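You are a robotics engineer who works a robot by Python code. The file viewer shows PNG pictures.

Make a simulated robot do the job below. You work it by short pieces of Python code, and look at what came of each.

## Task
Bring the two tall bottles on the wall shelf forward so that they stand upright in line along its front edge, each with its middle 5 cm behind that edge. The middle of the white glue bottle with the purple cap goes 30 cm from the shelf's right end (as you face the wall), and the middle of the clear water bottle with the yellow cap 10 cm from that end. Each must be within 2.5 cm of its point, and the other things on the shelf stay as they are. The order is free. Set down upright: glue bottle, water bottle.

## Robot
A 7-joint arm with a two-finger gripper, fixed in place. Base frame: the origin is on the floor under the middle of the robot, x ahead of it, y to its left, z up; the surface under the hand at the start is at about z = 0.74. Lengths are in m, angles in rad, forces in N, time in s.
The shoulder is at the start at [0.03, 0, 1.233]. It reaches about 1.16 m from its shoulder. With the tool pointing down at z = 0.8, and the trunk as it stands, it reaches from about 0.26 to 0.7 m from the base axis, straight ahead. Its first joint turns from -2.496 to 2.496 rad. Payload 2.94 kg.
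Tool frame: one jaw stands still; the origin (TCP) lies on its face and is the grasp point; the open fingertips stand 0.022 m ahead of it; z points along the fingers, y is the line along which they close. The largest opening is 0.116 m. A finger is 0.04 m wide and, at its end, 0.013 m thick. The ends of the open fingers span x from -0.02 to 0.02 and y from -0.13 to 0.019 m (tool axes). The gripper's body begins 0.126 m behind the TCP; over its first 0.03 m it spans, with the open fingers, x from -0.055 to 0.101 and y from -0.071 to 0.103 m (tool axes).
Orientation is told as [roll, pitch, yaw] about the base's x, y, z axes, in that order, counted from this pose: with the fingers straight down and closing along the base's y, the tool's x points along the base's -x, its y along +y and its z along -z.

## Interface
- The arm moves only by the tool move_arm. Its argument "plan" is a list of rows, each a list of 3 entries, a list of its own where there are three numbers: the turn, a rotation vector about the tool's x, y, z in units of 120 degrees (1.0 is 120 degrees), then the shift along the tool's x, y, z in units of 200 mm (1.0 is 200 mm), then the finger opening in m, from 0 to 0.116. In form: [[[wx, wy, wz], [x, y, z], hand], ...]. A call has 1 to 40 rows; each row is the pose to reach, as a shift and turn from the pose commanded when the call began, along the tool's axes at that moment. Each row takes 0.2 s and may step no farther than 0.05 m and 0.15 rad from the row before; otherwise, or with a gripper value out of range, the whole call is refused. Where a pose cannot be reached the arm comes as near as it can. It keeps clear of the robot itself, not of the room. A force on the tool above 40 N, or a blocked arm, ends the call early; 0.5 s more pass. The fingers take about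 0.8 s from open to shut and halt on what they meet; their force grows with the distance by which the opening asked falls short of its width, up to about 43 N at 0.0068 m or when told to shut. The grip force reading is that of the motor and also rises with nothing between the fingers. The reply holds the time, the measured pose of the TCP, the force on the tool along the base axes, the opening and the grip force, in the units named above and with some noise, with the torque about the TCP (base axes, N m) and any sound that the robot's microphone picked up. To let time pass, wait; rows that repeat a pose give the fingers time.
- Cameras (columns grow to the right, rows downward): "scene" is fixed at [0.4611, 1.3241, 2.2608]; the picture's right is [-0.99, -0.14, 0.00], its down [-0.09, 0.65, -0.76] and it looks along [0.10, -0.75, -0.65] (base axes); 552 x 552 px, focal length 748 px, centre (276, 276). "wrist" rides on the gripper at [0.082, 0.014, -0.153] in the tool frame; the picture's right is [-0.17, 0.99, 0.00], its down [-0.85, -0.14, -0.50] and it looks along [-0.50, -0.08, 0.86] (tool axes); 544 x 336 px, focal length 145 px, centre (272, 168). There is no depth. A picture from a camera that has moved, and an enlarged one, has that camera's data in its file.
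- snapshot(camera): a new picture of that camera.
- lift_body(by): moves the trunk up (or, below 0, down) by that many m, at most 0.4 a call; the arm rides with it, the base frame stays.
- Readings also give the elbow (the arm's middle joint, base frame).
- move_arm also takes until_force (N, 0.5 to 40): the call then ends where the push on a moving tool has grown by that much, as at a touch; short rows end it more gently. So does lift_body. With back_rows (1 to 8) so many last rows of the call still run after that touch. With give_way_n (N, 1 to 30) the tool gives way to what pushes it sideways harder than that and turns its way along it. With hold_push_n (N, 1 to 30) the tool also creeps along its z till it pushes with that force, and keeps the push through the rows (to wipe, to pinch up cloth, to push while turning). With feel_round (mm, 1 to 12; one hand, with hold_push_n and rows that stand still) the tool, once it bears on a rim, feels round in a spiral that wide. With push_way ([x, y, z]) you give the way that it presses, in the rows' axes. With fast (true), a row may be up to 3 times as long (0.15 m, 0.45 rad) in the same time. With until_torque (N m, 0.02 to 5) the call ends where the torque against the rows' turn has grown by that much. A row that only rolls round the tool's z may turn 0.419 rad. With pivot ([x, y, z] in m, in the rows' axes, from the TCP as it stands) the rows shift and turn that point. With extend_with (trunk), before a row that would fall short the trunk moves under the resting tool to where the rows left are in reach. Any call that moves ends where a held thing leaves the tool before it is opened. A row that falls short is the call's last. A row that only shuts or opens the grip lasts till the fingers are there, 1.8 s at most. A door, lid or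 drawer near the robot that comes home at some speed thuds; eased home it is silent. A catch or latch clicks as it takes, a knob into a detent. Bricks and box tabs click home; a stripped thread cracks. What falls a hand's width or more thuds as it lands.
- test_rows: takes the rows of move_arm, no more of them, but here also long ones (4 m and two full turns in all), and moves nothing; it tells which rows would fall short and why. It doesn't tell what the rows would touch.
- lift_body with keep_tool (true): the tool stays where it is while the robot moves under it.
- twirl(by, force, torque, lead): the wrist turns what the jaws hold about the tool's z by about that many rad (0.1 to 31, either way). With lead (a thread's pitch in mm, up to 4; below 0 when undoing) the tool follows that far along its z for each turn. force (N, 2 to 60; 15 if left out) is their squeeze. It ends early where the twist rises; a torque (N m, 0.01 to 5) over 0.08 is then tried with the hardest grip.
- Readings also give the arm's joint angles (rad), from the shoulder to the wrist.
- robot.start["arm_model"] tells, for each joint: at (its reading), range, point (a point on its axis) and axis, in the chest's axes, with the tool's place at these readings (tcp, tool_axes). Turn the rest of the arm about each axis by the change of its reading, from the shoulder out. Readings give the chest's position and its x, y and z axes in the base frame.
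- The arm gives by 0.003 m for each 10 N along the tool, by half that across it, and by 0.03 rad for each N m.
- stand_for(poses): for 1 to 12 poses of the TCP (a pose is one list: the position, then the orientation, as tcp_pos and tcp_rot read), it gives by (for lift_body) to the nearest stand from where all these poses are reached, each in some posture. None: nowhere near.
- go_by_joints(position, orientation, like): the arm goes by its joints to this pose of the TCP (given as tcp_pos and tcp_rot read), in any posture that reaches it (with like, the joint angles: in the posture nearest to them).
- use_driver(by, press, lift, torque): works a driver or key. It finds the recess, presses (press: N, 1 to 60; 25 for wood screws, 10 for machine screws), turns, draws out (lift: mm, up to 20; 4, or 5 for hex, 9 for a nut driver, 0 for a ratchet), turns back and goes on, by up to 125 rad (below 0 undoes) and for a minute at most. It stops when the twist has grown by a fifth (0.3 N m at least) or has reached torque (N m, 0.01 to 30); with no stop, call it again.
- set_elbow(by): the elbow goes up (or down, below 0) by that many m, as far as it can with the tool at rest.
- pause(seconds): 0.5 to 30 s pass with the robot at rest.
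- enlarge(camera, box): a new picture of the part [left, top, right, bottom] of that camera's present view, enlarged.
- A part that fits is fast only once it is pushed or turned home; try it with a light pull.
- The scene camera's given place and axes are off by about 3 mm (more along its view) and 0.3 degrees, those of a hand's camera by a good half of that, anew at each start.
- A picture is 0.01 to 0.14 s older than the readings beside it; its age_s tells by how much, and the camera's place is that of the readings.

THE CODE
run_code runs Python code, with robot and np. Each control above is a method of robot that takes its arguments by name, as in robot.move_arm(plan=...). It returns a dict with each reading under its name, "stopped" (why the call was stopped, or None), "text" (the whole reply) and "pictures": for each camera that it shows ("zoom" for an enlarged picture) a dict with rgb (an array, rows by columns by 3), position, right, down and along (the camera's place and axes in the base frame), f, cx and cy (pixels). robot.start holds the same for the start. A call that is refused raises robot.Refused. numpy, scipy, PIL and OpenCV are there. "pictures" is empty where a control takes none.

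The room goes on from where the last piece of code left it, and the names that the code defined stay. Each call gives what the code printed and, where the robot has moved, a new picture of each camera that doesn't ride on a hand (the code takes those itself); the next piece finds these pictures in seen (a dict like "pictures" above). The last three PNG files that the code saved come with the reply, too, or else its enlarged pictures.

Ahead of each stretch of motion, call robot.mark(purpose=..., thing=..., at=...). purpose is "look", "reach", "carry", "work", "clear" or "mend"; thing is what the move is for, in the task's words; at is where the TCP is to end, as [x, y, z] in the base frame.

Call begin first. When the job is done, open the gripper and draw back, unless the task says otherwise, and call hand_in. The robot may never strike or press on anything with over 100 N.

Request:
begin()

```text
The code runs in /workdir/runs/start0.
t: 0.0
tcp_pos: [0.3274, 0.2598, 1.5342]
tcp_rot: [-0.001, 0.003, 0.001]
force: [-0.1, -1.5, 0.4]
torque: [-0.03, -0.02, -0.02]
finger_gap: 0.116
grip_force: 0.0
joint angles: [-0.827, 0.056, 0.051, 0.241, -0.11, 0.67, 0.764]
elbow: [0.165, 0.1062, 1.8144]
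trunk travel left (down, up): [-0.411, 0.079]
chest position: [0.0019, 0.0008, 1.3163]
chest axes: [[1.0, -0.0002, -0.001], [0.0002, 1.0, -0.0008], [0.001, 0.0008, 1.0]]
at 0 s; pictures: scene
```

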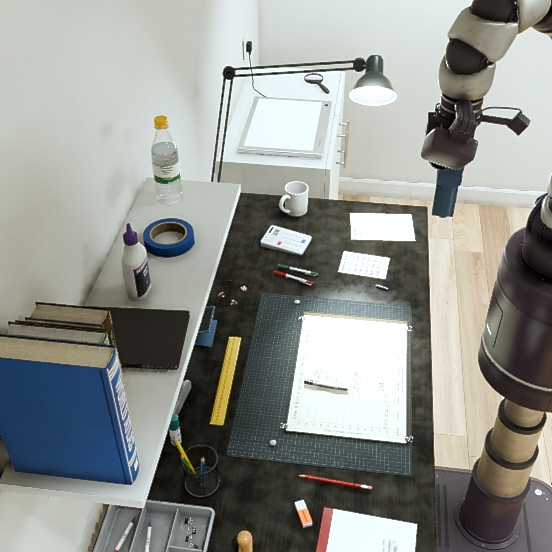

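```python
print(robot.start.keys())
print(robot.start['arm_model'])
from PIL import Image
s=robot.snapshot(camera='scene'); w=robot.snapshot(camera='wrist')
S0=s['pictures']['scene']; W0=w['pictures']['wrist']
for p in (S0,W0): print({k:v for k,v in p.items() if k!='rgb'})
Image.fromarray(W0['rgb']).resize((1632,1008),Image.LANCZOS).save('w0.png')
z=robot.enlarge(camera='scene',box=[80,100,280,330]); Z0=z['pictures']['zoom']
print({k:v for k,v in Z0.items() if k!='rgb'},Z0['rgb'].shape)
Image.fromarray(Z0['rgb']).save('z0.png')
Image.fromarray(S0['rgb']).resize((1104,1104),Image.LANCZOS).save('s0.png')
```

```text
dict_keys(['stopped', 'text', 't', 'tcp_pos', 'tcp_rot', 'force', 'torque', 'finger_gap', 'grip_force', 'joint angles', 'elbow', 'trunk travel left (down, up)', 'chest position', 'chest axes', 'pictures', 'arm_model'])
{'at': [-0.82764, 0.05568, 0.05009, 0.24086, -0.10926, 0.66933, 0.76376], 'range': [[-2.46091, 2.46091], [-0.41888, 0.64577], [-0.62832, 0.62832], [-0.29671, 0.64577], [-2.86234, 2.86234], [-0.68068, 0.68068], [-3.00197, 3.00197]], 'point': [[0.0288, -0.001, -0.084], [0.0363, 0.0072, 0.1369], [0.054, 0.0215, 0.2713], [0.1615, 0.1022, 0.4973], [0.2061, 0.1449, 0.5262], [0.3243, 0.2584, 0.483], [0.3244, 0.2584, 0.423]], 'axis': [[0.001, 0.0008, -1.0], [-2.2091, 2.0297, -0.0005], [1.3346, 1.4525, -0.3305], [-2.886, 2.7415, 0.3943], [0.6535, 0.6269, 0.4243], [-2.0767, 2.165, -0.0003], [0.0007, 0.0006, -1.0]], 'slides': [False, False, False, False, False, False, False], 'tcp': [0.3245, 0.2585, 0.22], 'tool_axes': [[-1.0, -0.0009, -0.0007], [-0.0009, 1.0, 0.0006], [0.0007, 0.0006, -1.0]]}
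{'position': array([0.4611, 1.3241, 2.2608]), 'right': array([-0.9908, -0.1353,  0.    ]), 'down': array([-0.0883,  0.6468, -0.7575]), 'along': array([ 0.1025, -0.7506, -0.6528]), 'f': 747.9, 'cx': 276.0, 'cy': 276.0, 'age_s': 0.085}
{'position': array([0.246 , 0.2755, 1.6872]), 'right': array([ 0.1649,  0.9863, -0.0012]), 'down': array([ 0.8534, -0.1421,  0.5015]), 'along': array([ 0.4945, -0.0837, -0.8652]), 'f': 145.1, 'cx': 272.0, 'cy': 168.0, 'age_s': 0.04}
{'position': array([0.4611, 1.3241, 2.2608]), 'right': array([-0.9908, -0.1353,  0.    ]), 'down': array([-0.0883,  0.6468, -0.7575]), 'along': array([ 0.1025, -0.7506, -0.6528]), 'f': 1794.9, 'cx': 506.4, 'cy': 422.4, 'age_s': 0.085} (552, 552, 3)
at 0 s; pictures: w0.png, z0.png, s0.png
```

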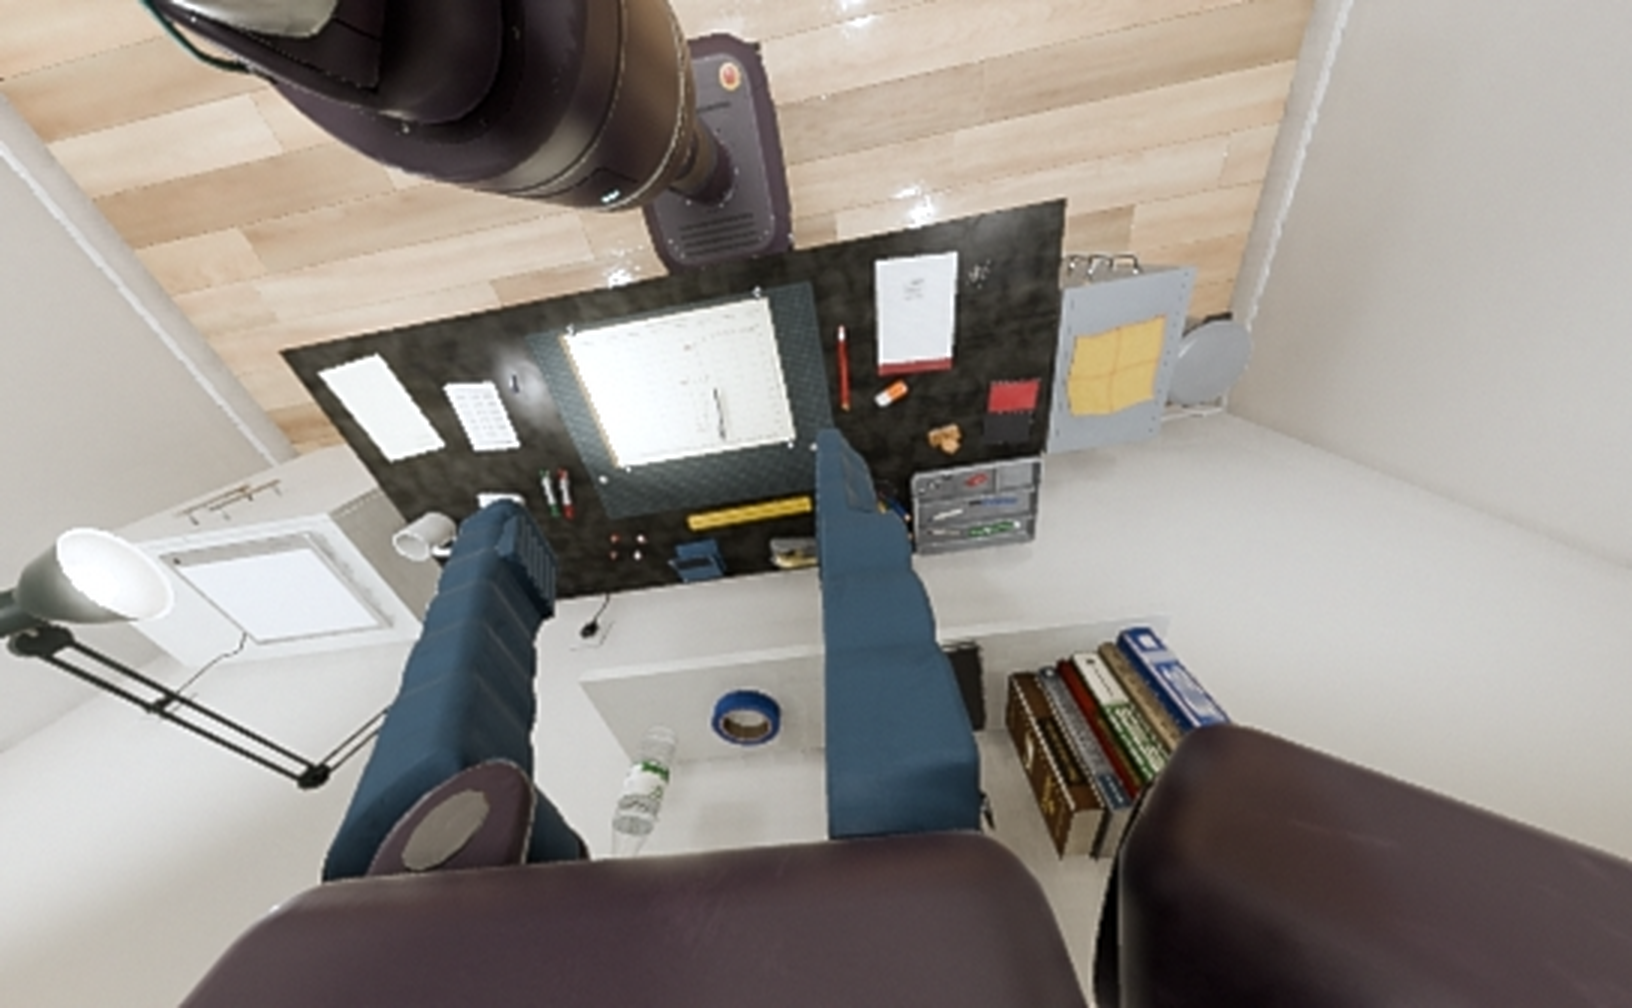

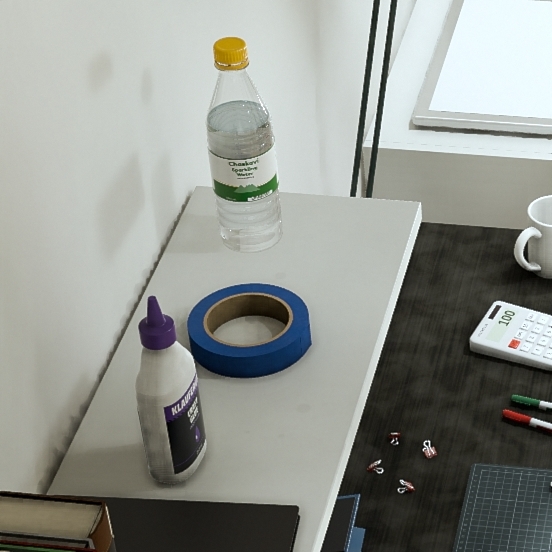

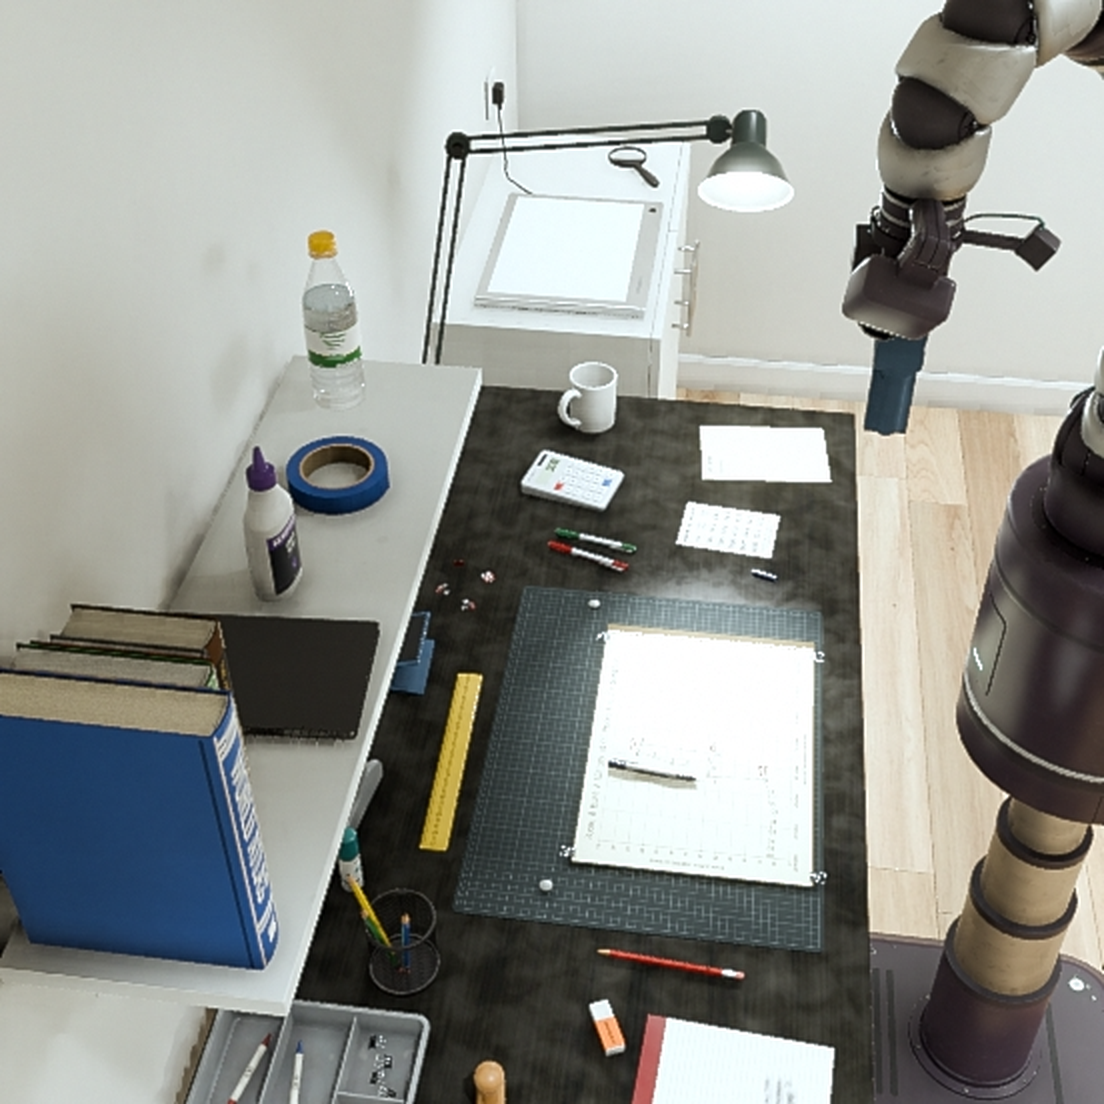

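```python
def zoom(cam,box,name=None,scale=1):
    p=robot.enlarge(camera=cam,box=box)['pictures']['zoom']
    if name:
        im=Image.fromarray(p['rgb'])
        if scale!=1: im=im.resize((im.width*scale,im.height*scale),Image.LANCZOS)
        im.save(name)
    return p
def ray(p,u,v):
    d=np.array(p['along'])+np.array(p['right'])*(u-p['cx'])/p['f']+np.array(p['down'])*(v-p['cy'])/p['f']
    return np.array(p['position']),d/np.linalg.norm(d)
def tri(*rays):
    A=np.zeros((3,3));b=np.zeros(3)
    for o,d in rays:
        M=np.eye(3)-np.outer(d,d);A+=M;b+=M@o
    x=np.linalg.solve(A,b)
    return x,[float(np.linalg.norm(np.cross(x-o,d))) for o,d in rays]
def onz(p,u,v,z):
    o,d=ray(p,u,v);return o+d*(z-o[2])/d[2]
def proj(p,X):
    q=np.array(X)-p['position'];a=q@p['along']
    return np.array([p['cx']+p['f']*(q@p['right'])/a,p['cy']+p['f']*(q@p['down'])/a])
WA=zoom('wrist',[180,210,290,290],'wa.png',2)
WB=zoom('wrist',[300,190,410,270],'wb.png',2)
SB=zoom('scene',[0,400,170,552],'sb.png',2)
for p in (WA,WB,SB):print(p['rgb'].shape,p['f'],p['cx'],p['cy'])
```

```text
(336, 544, 3) 609.3 427.4 -176.4
(336, 544, 3) 609.3 -76.6 -92.4
(552, 552, 3) 2428.3 896.2 -344.2
at 0 s; pictures: wa.png, wb.png, sb.png
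```

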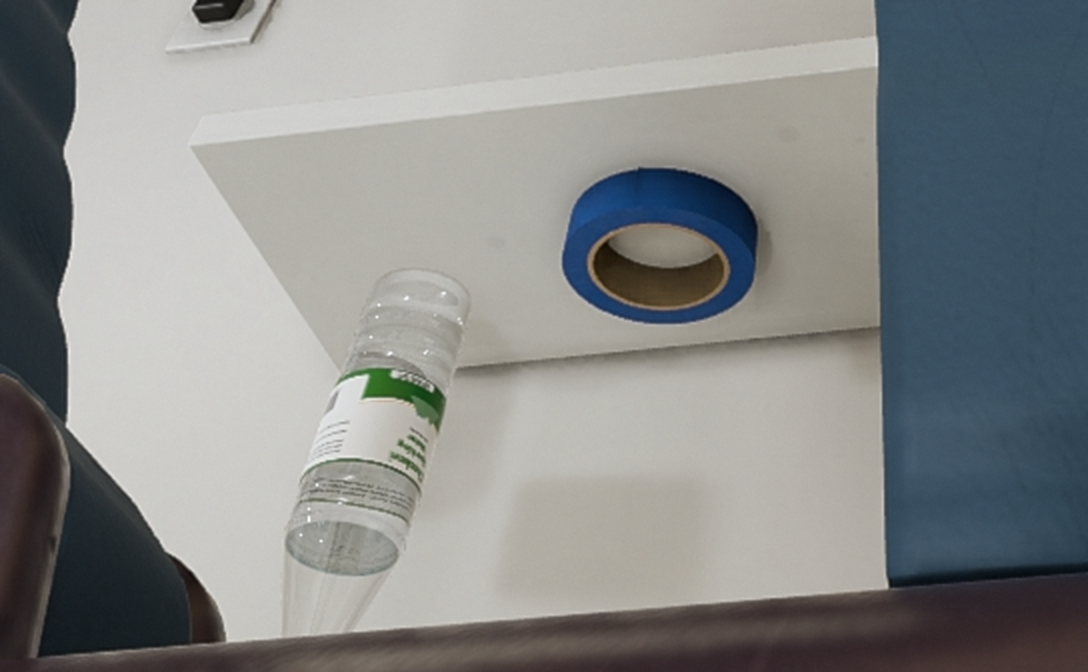

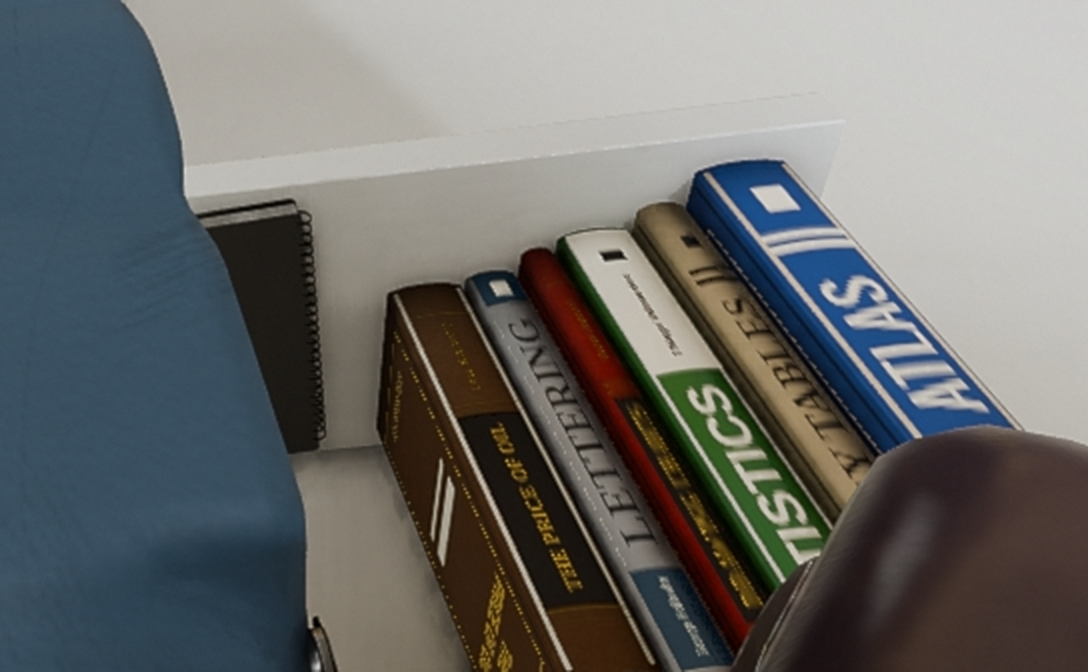

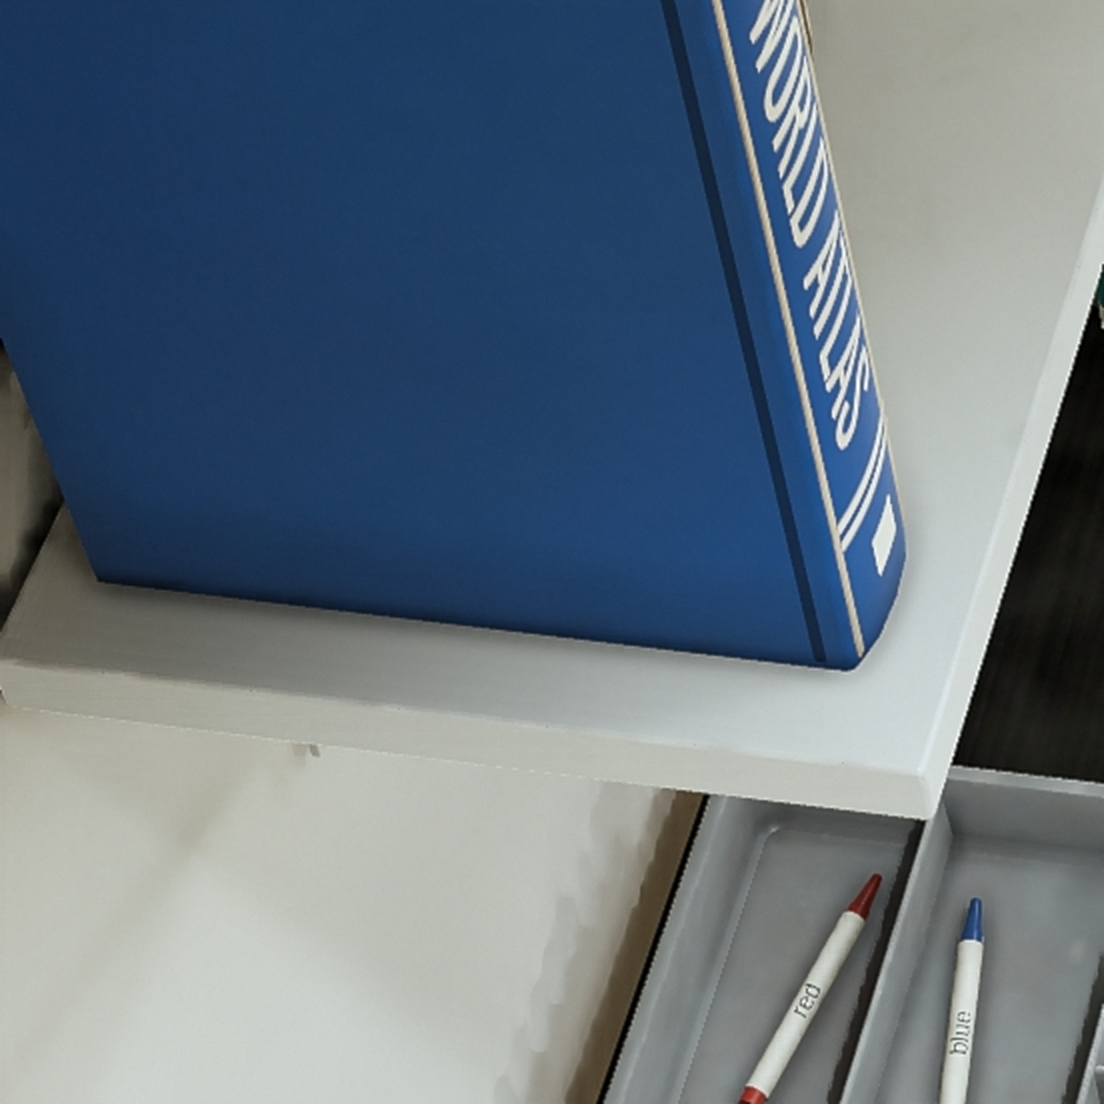

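```python
print('right front top',tri(ray(Z0,421,202.5),ray(WA,190/2,147/2)))
print('left front top',tri(ray(SB,922/2,771/2),ray(WB,845/2,121/2)))
print('left front bottom',tri(ray(SB,930/2,820/2),ray(WB,820/2,93/2)))
print('tape top centre',tri(ray(Z0,248,319),ray(WA,659/2,266/2)))
SW=zoom('scene',[117,110,217,210],'sw.png',2)
SG=zoom('scene',[88,212,184,308],'sg.png',2)
SC=zoom('scene',[165,160,257,252],'sc.png',2)
```

```text
right front top (array([ 0.75518672, -0.18260487,  1.23951681]), [0.002934211872262495, 0.0029342118722622814])
left front top (array([0.76083616, 0.69944998, 1.23129549]), [0.003610268098086045, 0.003610268098085801])
left front bottom (array([0.76087319, 0.70049396, 1.21143682]), [0.0034899261145114285, 0.0034899261145115174])
tape top centre (array([0.87406258, 0.05739791, 1.25943943]), [0.0024104232577481116, 0.0024104232577480973])
at 0 s; pictures: sw.png, sg.png, sc.png
```

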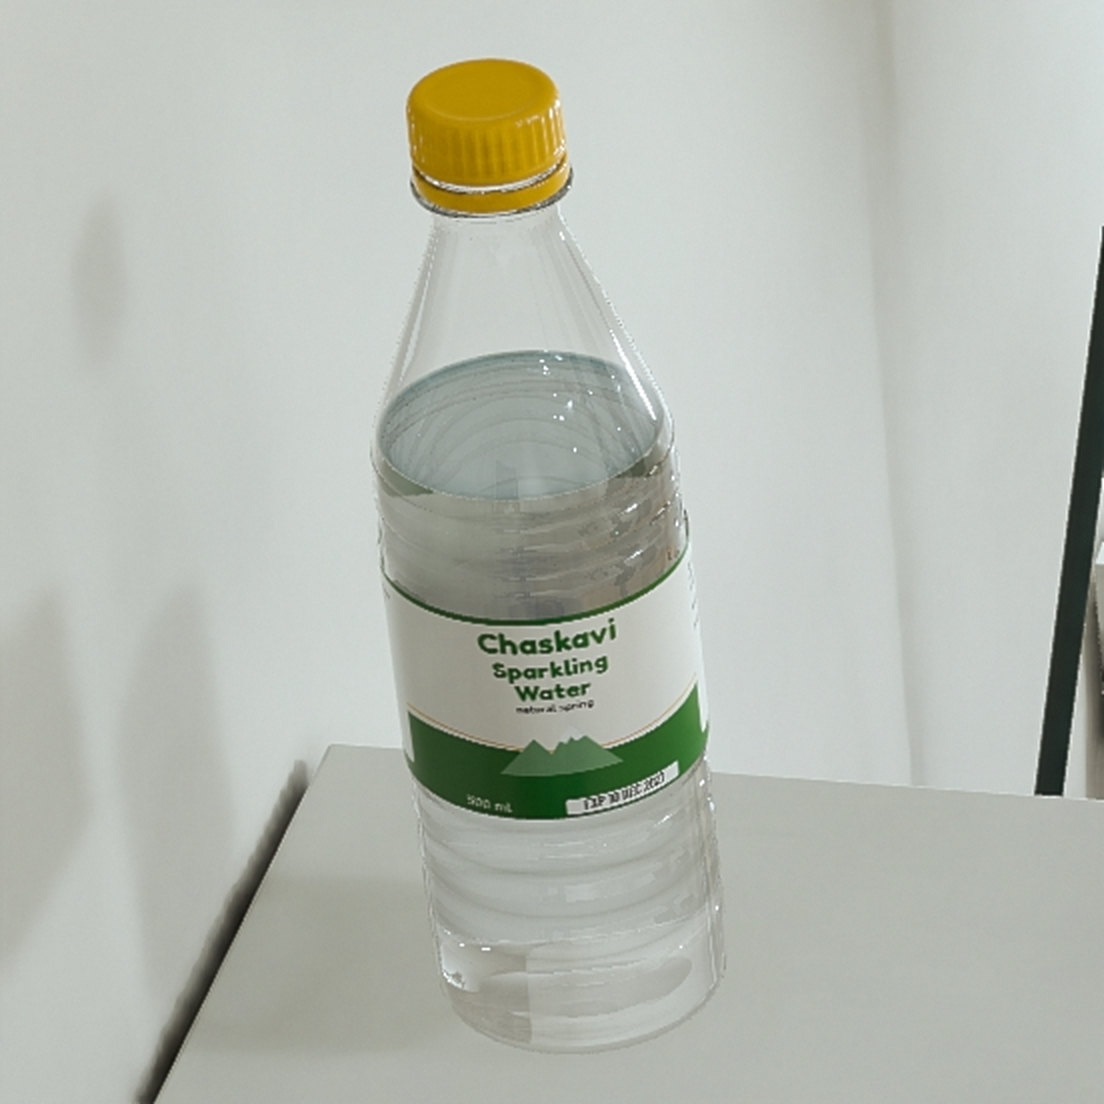

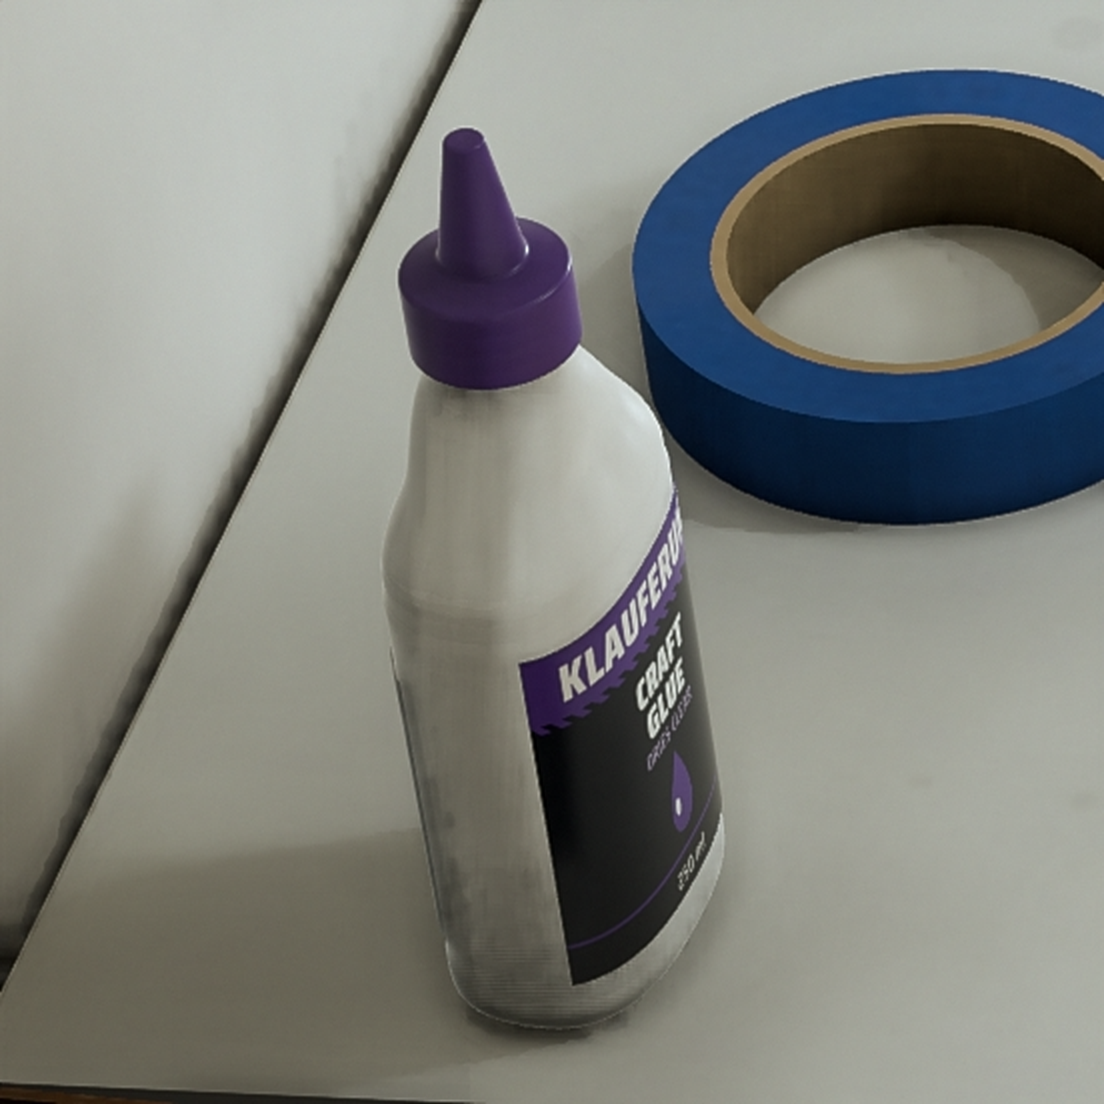

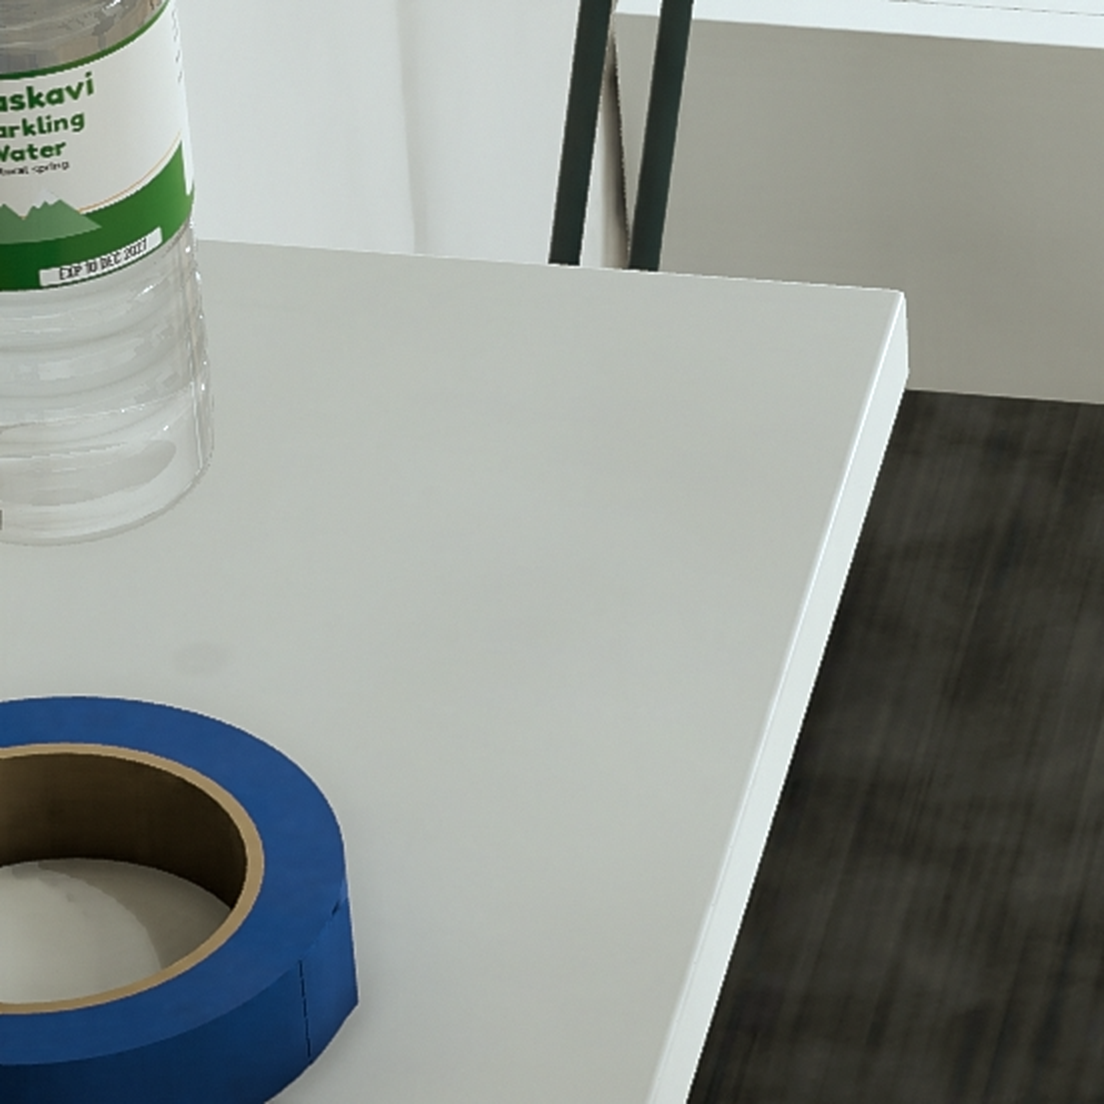

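```python
np.set_printoptions(precision=4,suppress=True)
ZS=1.235
print('corners scene',onz(SC,903/2,291/2,ZS),onz(SW,329/2,744/2,ZS),onz(SB,922/2,771/2,ZS),onz(SC,650/2,1100/2,ZS))
print('corners wrist',onz(WA,190/2,147/2,ZS),onz(WB,845/2,121/2,ZS),onz(WA,876/2,68/2,ZS),onz(WA,876/2,327/2,ZS))
print('water level centre',tri(ray(SW,522/2,425/2),ray(WA,342/2,548/2)))
print('water base',onz(SW,582/2,968/2,ZS+.005),onz(SW,442/2,975/2,ZS+.005),onz(SW,725/2,955/2,ZS+.005),onz(SW,590/2,1052/2,ZS))
def ony(p,u,v,y):
    o,d=ray(p,u,v);return o+d*(y-o[1])/d[1]
print('cap',ony(SW,483/2,90/2,-.09))
print('glue base',[onz(SG,u/2,v/2,ZS+0.002) for u,v in [(455,990),(500,1022),(560,1030),(620,1010),(680,958),(722,880)]])
for y in (.22,.23,.24,.25):print('glue tip',ony(SG,463/2,140/2,y),ony(SG,486/2,262/2,y))
print('notebook',[onz(S0,u/2,v/2,ZS+.012) for u,v in [(379,621),(356,737),(220,615)]])
print('lamp head',tri(ray(S0,746/2,190/2),ray(W0,113/3,577/3)))
print('lamp elbow',tri(ray(S0,457/2,145/2),ray(W0,314/3,775/3)))
print('lamp joint',tri(ray(S0,718/2,128/2),ray(W0,38/3,640/3)))
```

```text
corners scene [ 0.7555 -0.1847  1.235 ] [ 0.9904 -0.1833  1.235 ] [0.7565 0.7043 1.235 ] [0.7561 0.0808 1.235 ]
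corners wrist [ 0.7639 -0.1912  1.235 ] [0.7614 0.6961 1.235 ] [0.7636 0.2    1.235 ] [0.9979 0.1629 1.235 ]
water level centre (array([ 0.9123, -0.1045,  1.3735]), [0.0022130887580739207, 0.0022130887580739432])
water base [ 0.9107 -0.0983  1.24  ] [ 0.9399 -0.0917  1.24  ] [ 0.8812 -0.1073  1.24  ] [ 0.9036 -0.075   1.235 ]
cap [ 0.9081 -0.09    1.4561]
glue base [array([0.9108, 0.2556, 1.237 ]), array([0.9006, 0.2626, 1.237 ]), array([0.8896, 0.2632, 1.237 ]), array([0.8805, 0.2567, 1.237 ]), array([0.8737, 0.2421, 1.237 ]), array([0.8717, 0.2209, 1.237 ])]
glue tip [0.8982 0.22   1.3986] [0.8976 0.22   1.3729]
glue tip [0.8943 0.23   1.4064] [0.8937 0.23   1.381 ]
glue tip [0.8903 0.24   1.4142] [0.8897 0.24   1.389 ]
glue tip [0.8864 0.25   1.422 ] [0.8858 0.25   1.3971]
notebook [array([0.7751, 0.2847, 1.247 ]), array([0.7618, 0.4374, 1.247 ]), array([0.933 , 0.2975, 1.247 ])]
lamp head (array([ 0.4507, -0.6589,  1.2565]), [0.002312994225804496, 0.0023129942258041385])
lamp elbow (array([ 0.8833, -0.7227,  1.2658]), [0.0008780111504172222, 0.0008780111504172437])
lamp joint (array([ 0.4994, -0.751 ,  1.3033]), [0.00043361108671188326, 0.0004336110867122155])
at 0 s; pictures: none, as the robot has not moved
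```

```python
ST=zoom('scene',[125,192,217,284],'st.png',2)
SH=zoom('scene',[400,70,552,230],'sh.png',2)
WF=zoom('wrist',[90,120,350,310],'wf.png',2)
```

```text
at 0 s; pictures: st.png, sh.png, wf.png
```

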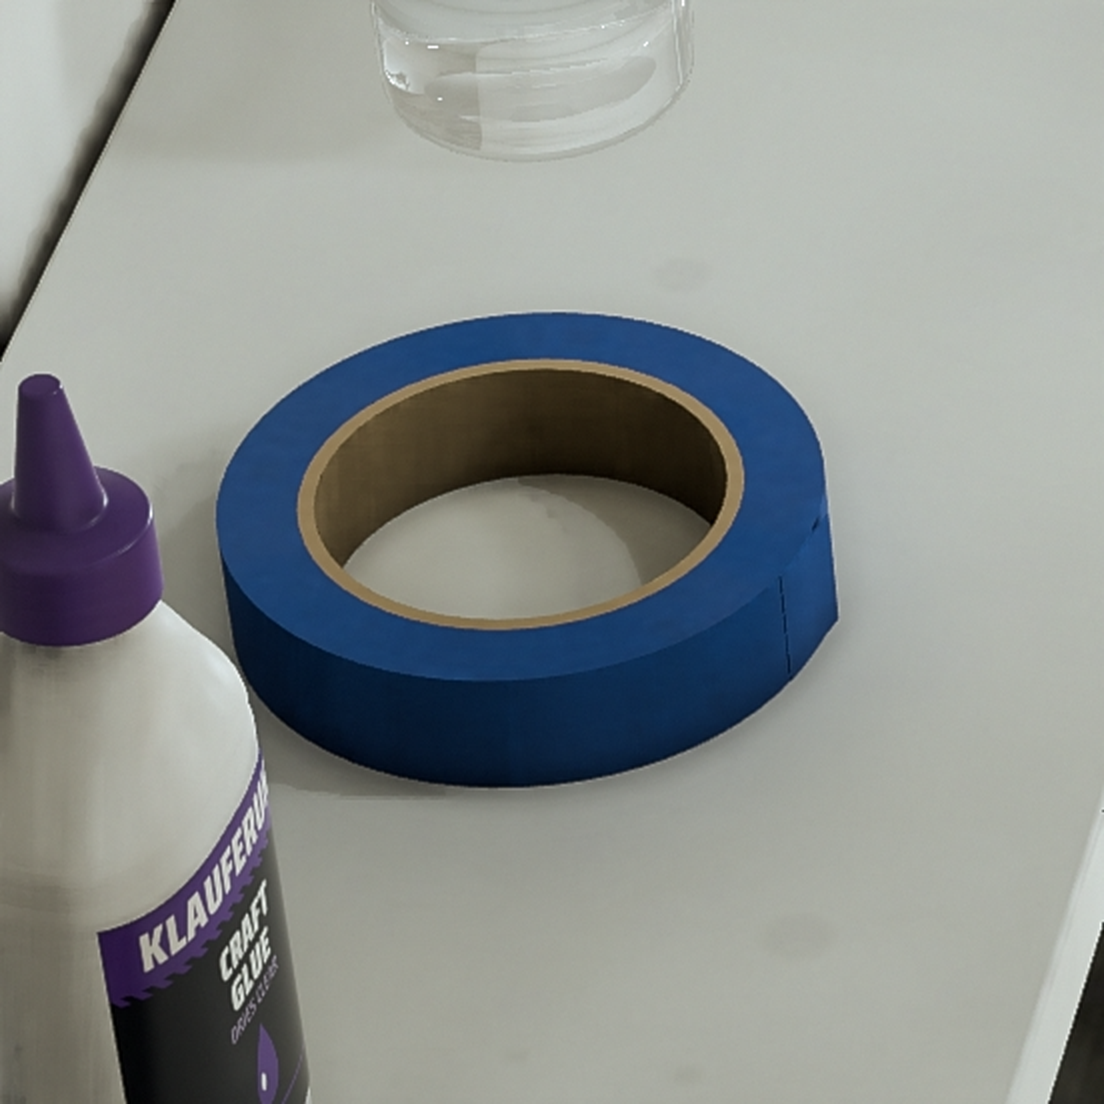

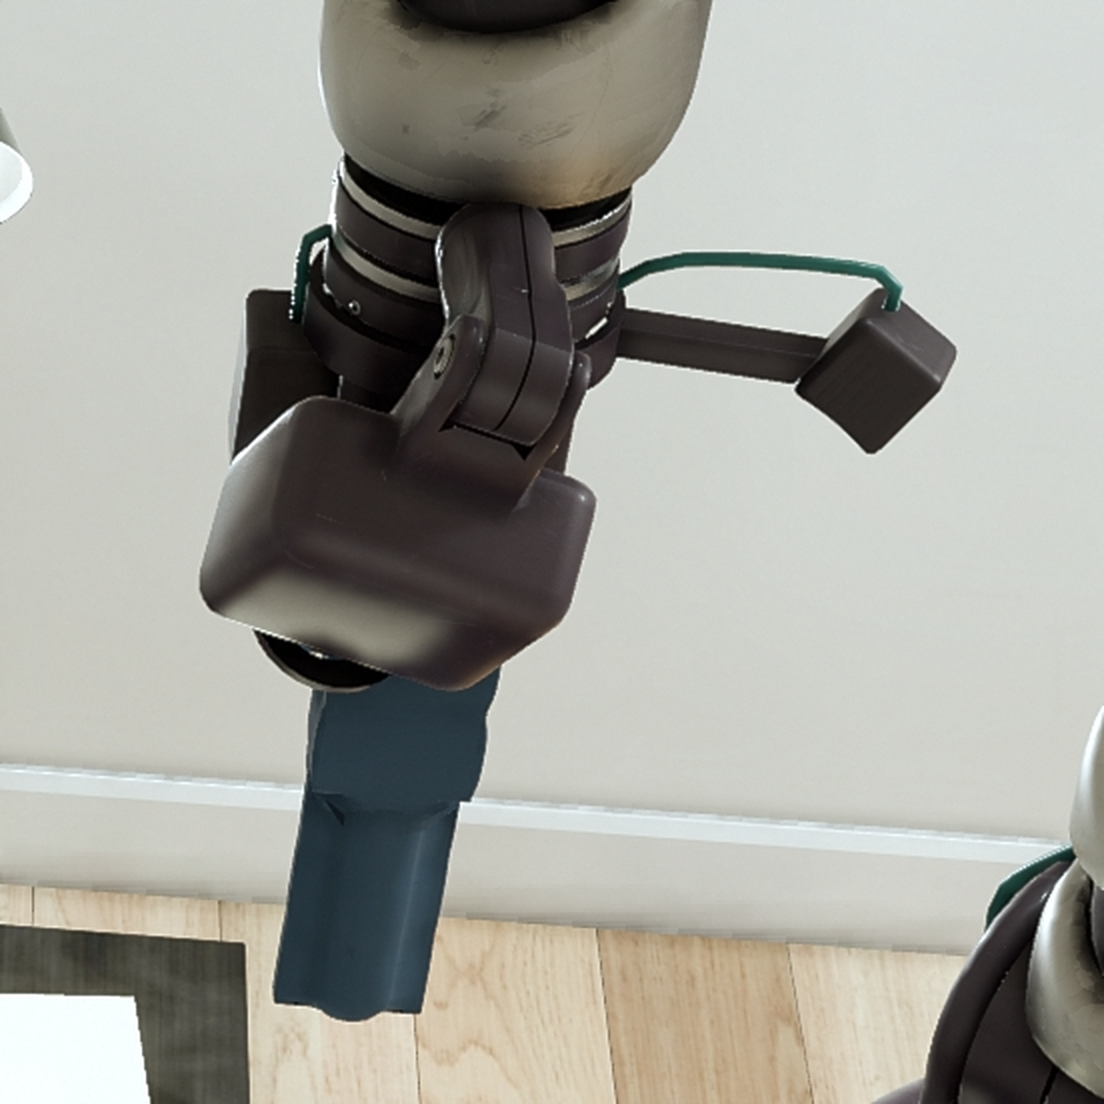

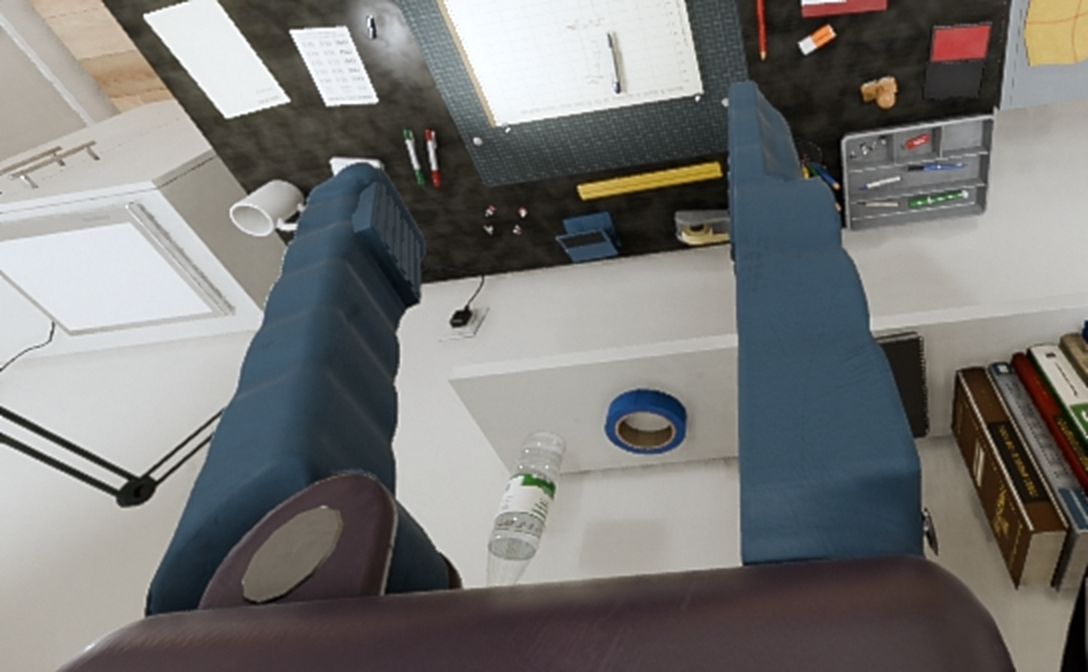

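```python
from scipy.spatial.transform import Rotation as Ro, Slerp
R0=np.diag([-1.,1,-1])
def Rof(rpy): return Ro.from_euler('xyz',rpy).as_matrix()@R0
def rpyof(R): return Ro.from_matrix(R@R0.T).as_euler('xyz')
P_start=np.array(robot.start['tcp_pos']);R_start=Rof(robot.start['tcp_rot'])
def tool_onx(p,u,v,x,P=P_start,R=R_start):
    o,d=ray(p,u,v);o=R.T@(o-P);d=R.T@d
    return o+d*(x-o[0])/d[0]
for n,(u,v,x) in dict(fix_tip=(729,85,.02),fix_mid=(737,260,.02),fix_base=(744,562,.025),pad1=(375,180,.015),pad2=(372,220,.015),pad3=(422,240,-.015),pad4=(419,300,-.015),tip=(357,167,0.01),bolt=(292,553,.025),inner=(397,400,0),inner2=(395,490,0)).items():
    print(n,tool_onx(WF,u/2,v/2,x))
WP=zoom('wrist',[130,155,220,215],'wp.png',2)
from scipy.optimize import least_squares
pts=[(217,520),(260,418),(400,333),(545,312),(700,345),(800,418),(824,480),(780,577),(640,658),(480,681),(330,655),(245,595)]
Q=np.array([onz(ST,u/2,v/2,ZS+.024)[:2] for u,v in pts])
r=least_squares(lambda a:np.linalg.norm(Q-a[:2],axis=1)-a[2],[.87,.05,.05]);print('tape',r.x,r.fun)
```

```text
fix_tip [0.02   0.0056 0.0115]
fix_mid [ 0.02    0.0069 -0.079 ]
fix_base [ 0.025   0.0076 -0.1292]
pad1 [ 0.015  -0.1122 -0.01  ]
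pad2 [ 0.015  -0.0966 -0.0357]
pad3 [-0.015  -0.1144 -0.0032]
pad4 [-0.015  -0.097  -0.0365]
tip [ 0.01   -0.1378  0.0144]
bolt [ 0.025  -0.0433 -0.1248]
inner [ 0.     -0.0674 -0.0851]
inner2 [ 0.     -0.0566 -0.1039]
tape [0.8728 0.0611 0.0553] [-0.0006 -0.0001  0.0011  0.0006 -0.0014 -0.0007  0.0005  0.0006  0.0002
 -0.0003  0.0002 -0.0002]
at 0 s; pictures: wp.png
```

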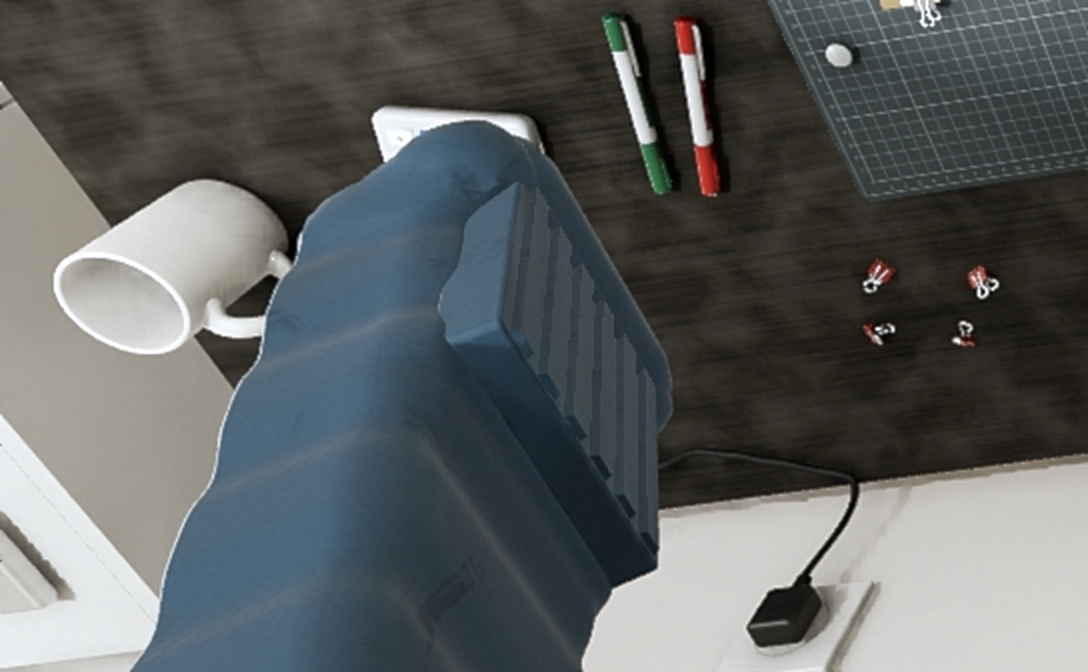

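```python
def Rh(yaw,pitch=0.,up=True):
    yaw=np.radians(yaw);pitch=np.radians(pitch)
    z=np.array([np.cos(yaw)*np.cos(pitch),np.sin(yaw)*np.cos(pitch),-np.sin(pitch)])
    y=np.array([np.sin(yaw),-np.cos(yaw),0])*(1 if up else -1)
    return np.column_stack([np.cross(y,z),y,z])
def rows_of(poses,P,R):
    return [[list(map(float,Ro.from_matrix(R.T@Ri).as_rotvec()/np.radians(120))),list(map(float,R.T@(np.array(Pi)-P)/.2)),float(g)] for Pi,Ri,g in poses]
for nm,P,yaw in [('glue',[.895,.20,1.315],-10),('glue',[.895,.20,1.315],-20),('glue',[.895,.20,1.315],0),('water',[.92,-.135,1.33],-6),('gluegoal',[.805,.085,1.315],-10)]:
  for pitch in (0,10,20):
    r=robot.stand_for(poses=[list(P)+list(map(float,rpyof(Rh(yaw,pitch))))])
    print(nm,yaw,pitch,r['text'])
# glue fit
def oval(a,z,n=720,k=1):
    cx,cy,A,B,th,e=a;t=np.linspace(0,2*np.pi,n)
    u=k*A*np.sign(np.cos(t))*abs(np.cos(t))**(2/e);v=k*B*np.sign(np.sin(t))*abs(np.sin(t))**(2/e)
    return np.column_stack([cx-u*np.sin(th)+v*np.cos(th),cy+u*np.cos(th)+v*np.sin(th),np.full(n,z)])
def projN(p,X):
    q=X-p['position'];a=q@p['along']
    return np.column_stack([p['cx']+p['f']*(q@p['right'])/a,p['cy']+p['f']*(q@p['down'])/a])
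import cv2
sil=[(390,640),(412,770),(440,915),(455,990),(475,1012),(500,1022),(560,1029),(620,1010),(680,958),(708,912),(723,865),(716,770),(698,630),(684,530)]
def res(a):
    H=np.vstack([projN(SG,oval(a,ZS+.003)),projN(SG,oval(a,ZS+.105))])*2
    h=cv2.convexHull(H.astype(np.float32))
    r=[cv2.pointPolygonTest(h,(float(u),float(v)),True) for u,v in sil]
    for u,v in [(463,140),(486,262)]:
        r.append((ony(SG,u/2,v/2,a[1])[0]-a[0])*6000)
    return np.array(r)
for e in (2,2.5,3,3.5):
    r=least_squares(lambda a:res(list(a)+[e]),[.892,.235,.032,.02,-.2],diff_step=1e-4,x_scale=[.01,.01,.01,.01,.3]);print(e,r.x,np.degrees(r.x[4]),r.cost)
```

```text
solution.py:74: UserWarning: Gimbal lock detected. Setting third angle to zero since it is not possible to uniquely determine all angles.
glue -10 0 by: 0.0
glue -10 10 by: 0.0
glue -10 20 by: 0.0
glue -20 0 by: 0.0
glue -20 10 by: 0.0
glue -20 20 by: 0.0
glue 0 0 by: 0.0
glue 0 10 by: 0.0
glue 0 20 by: 0.0
water -6 0 by: 0.0
water -6 10 by: 0.0
water -6 20 by: 0.0
gluegoal -10 0 by: 0.0
gluegoal -10 10 by: 0.0
gluegoal -10 20 by: 0.0
2 [0.895  0.227  0.0384 0.0238 0.0105] 0.6009319031268658 20.64529073584035
2.5 [ 0.8934  0.2308  0.0335  0.0215 -0.0819] -4.693597019366508 14.78582322451873
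3 [ 0.8925  0.2331  0.0309  0.02   -0.1378] -7.896998987186467 35.81502854783737
3.5 [ 0.8919  0.2346  0.0294  0.0189 -0.171 ] -9.795264813736644 61.66689884127365
at 0 s; pictures: scene
```

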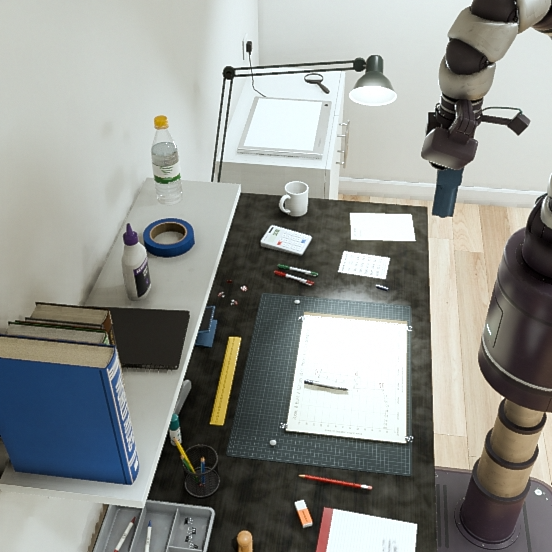

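```python
import warnings;warnings.filterwarnings('ignore')
def ease(n,a=.25):
    t=(np.arange(n)+.5)/n;v=np.minimum(1,np.minimum(t,1-t)/a);v=np.sin(v*np.pi/2)
    return np.cumsum(v)/v.sum()
Ppre=np.array([.775,.197,1.315]);Rpre=Rh(-5)
def way_in(sgn,n=30,g=.095):
    Rd=Rh(-5,0,False);sw=Ro.from_matrix(Rd@R_start.T).as_rotvec()
    return [(P_start+(Ppre-P_start)*s,Ro.from_rotvec(sw*s).as_matrix()@R_start@Ro.from_rotvec([0,0,sgn*np.pi*s]).as_matrix(),.116+(g-.116)*s) for s in ease(n)]
for sgn in (1,-1):
    ps=way_in(sgn)
    ps+=[([.895,.197,1.312],Rpre,.09),([.86,.16,1.33],Rpre,.09),([.805,.085,1.312],Rpre,.09),([.74,.085,1.312],Rpre,.09),([.74,-.12,1.33],Rh(-6),.09),([.92,-.135,1.33],Rh(-6),.09),([.81,-.12,1.33],Rh(-6),.09),([.70,-.12,1.35],Rh(-6),.09)]
    print(sgn,robot.test_rows(plan=rows_of(ps,P_start,R_start))['text'])
ps=way_in(1);print(max(Ro.from_matrix(a[1].T@b[1]).magnitude() for a,b in zip(ps,ps[1:])))
```

```text
1 would fall short: row 28, 36 (row 28: joint 7 at its end (1 is at the shoulder); short by 0.008 m and 4.887 rad; another posture of the arm reaches the last pose; with extend_with the robot looks for a place from which the rows are in reach)
-1 would fall short: row 29, 30, 31, 32, 33 (row 29: joint 7 at its end (1 is at the shoulder); short by 0.007 m and 0.052 rad; another posture of the arm reaches the last pose; with extend_with the robot looks for a place from which the rows are in reach)
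0.14557716003267274
at 0 s; pictures: scene
```

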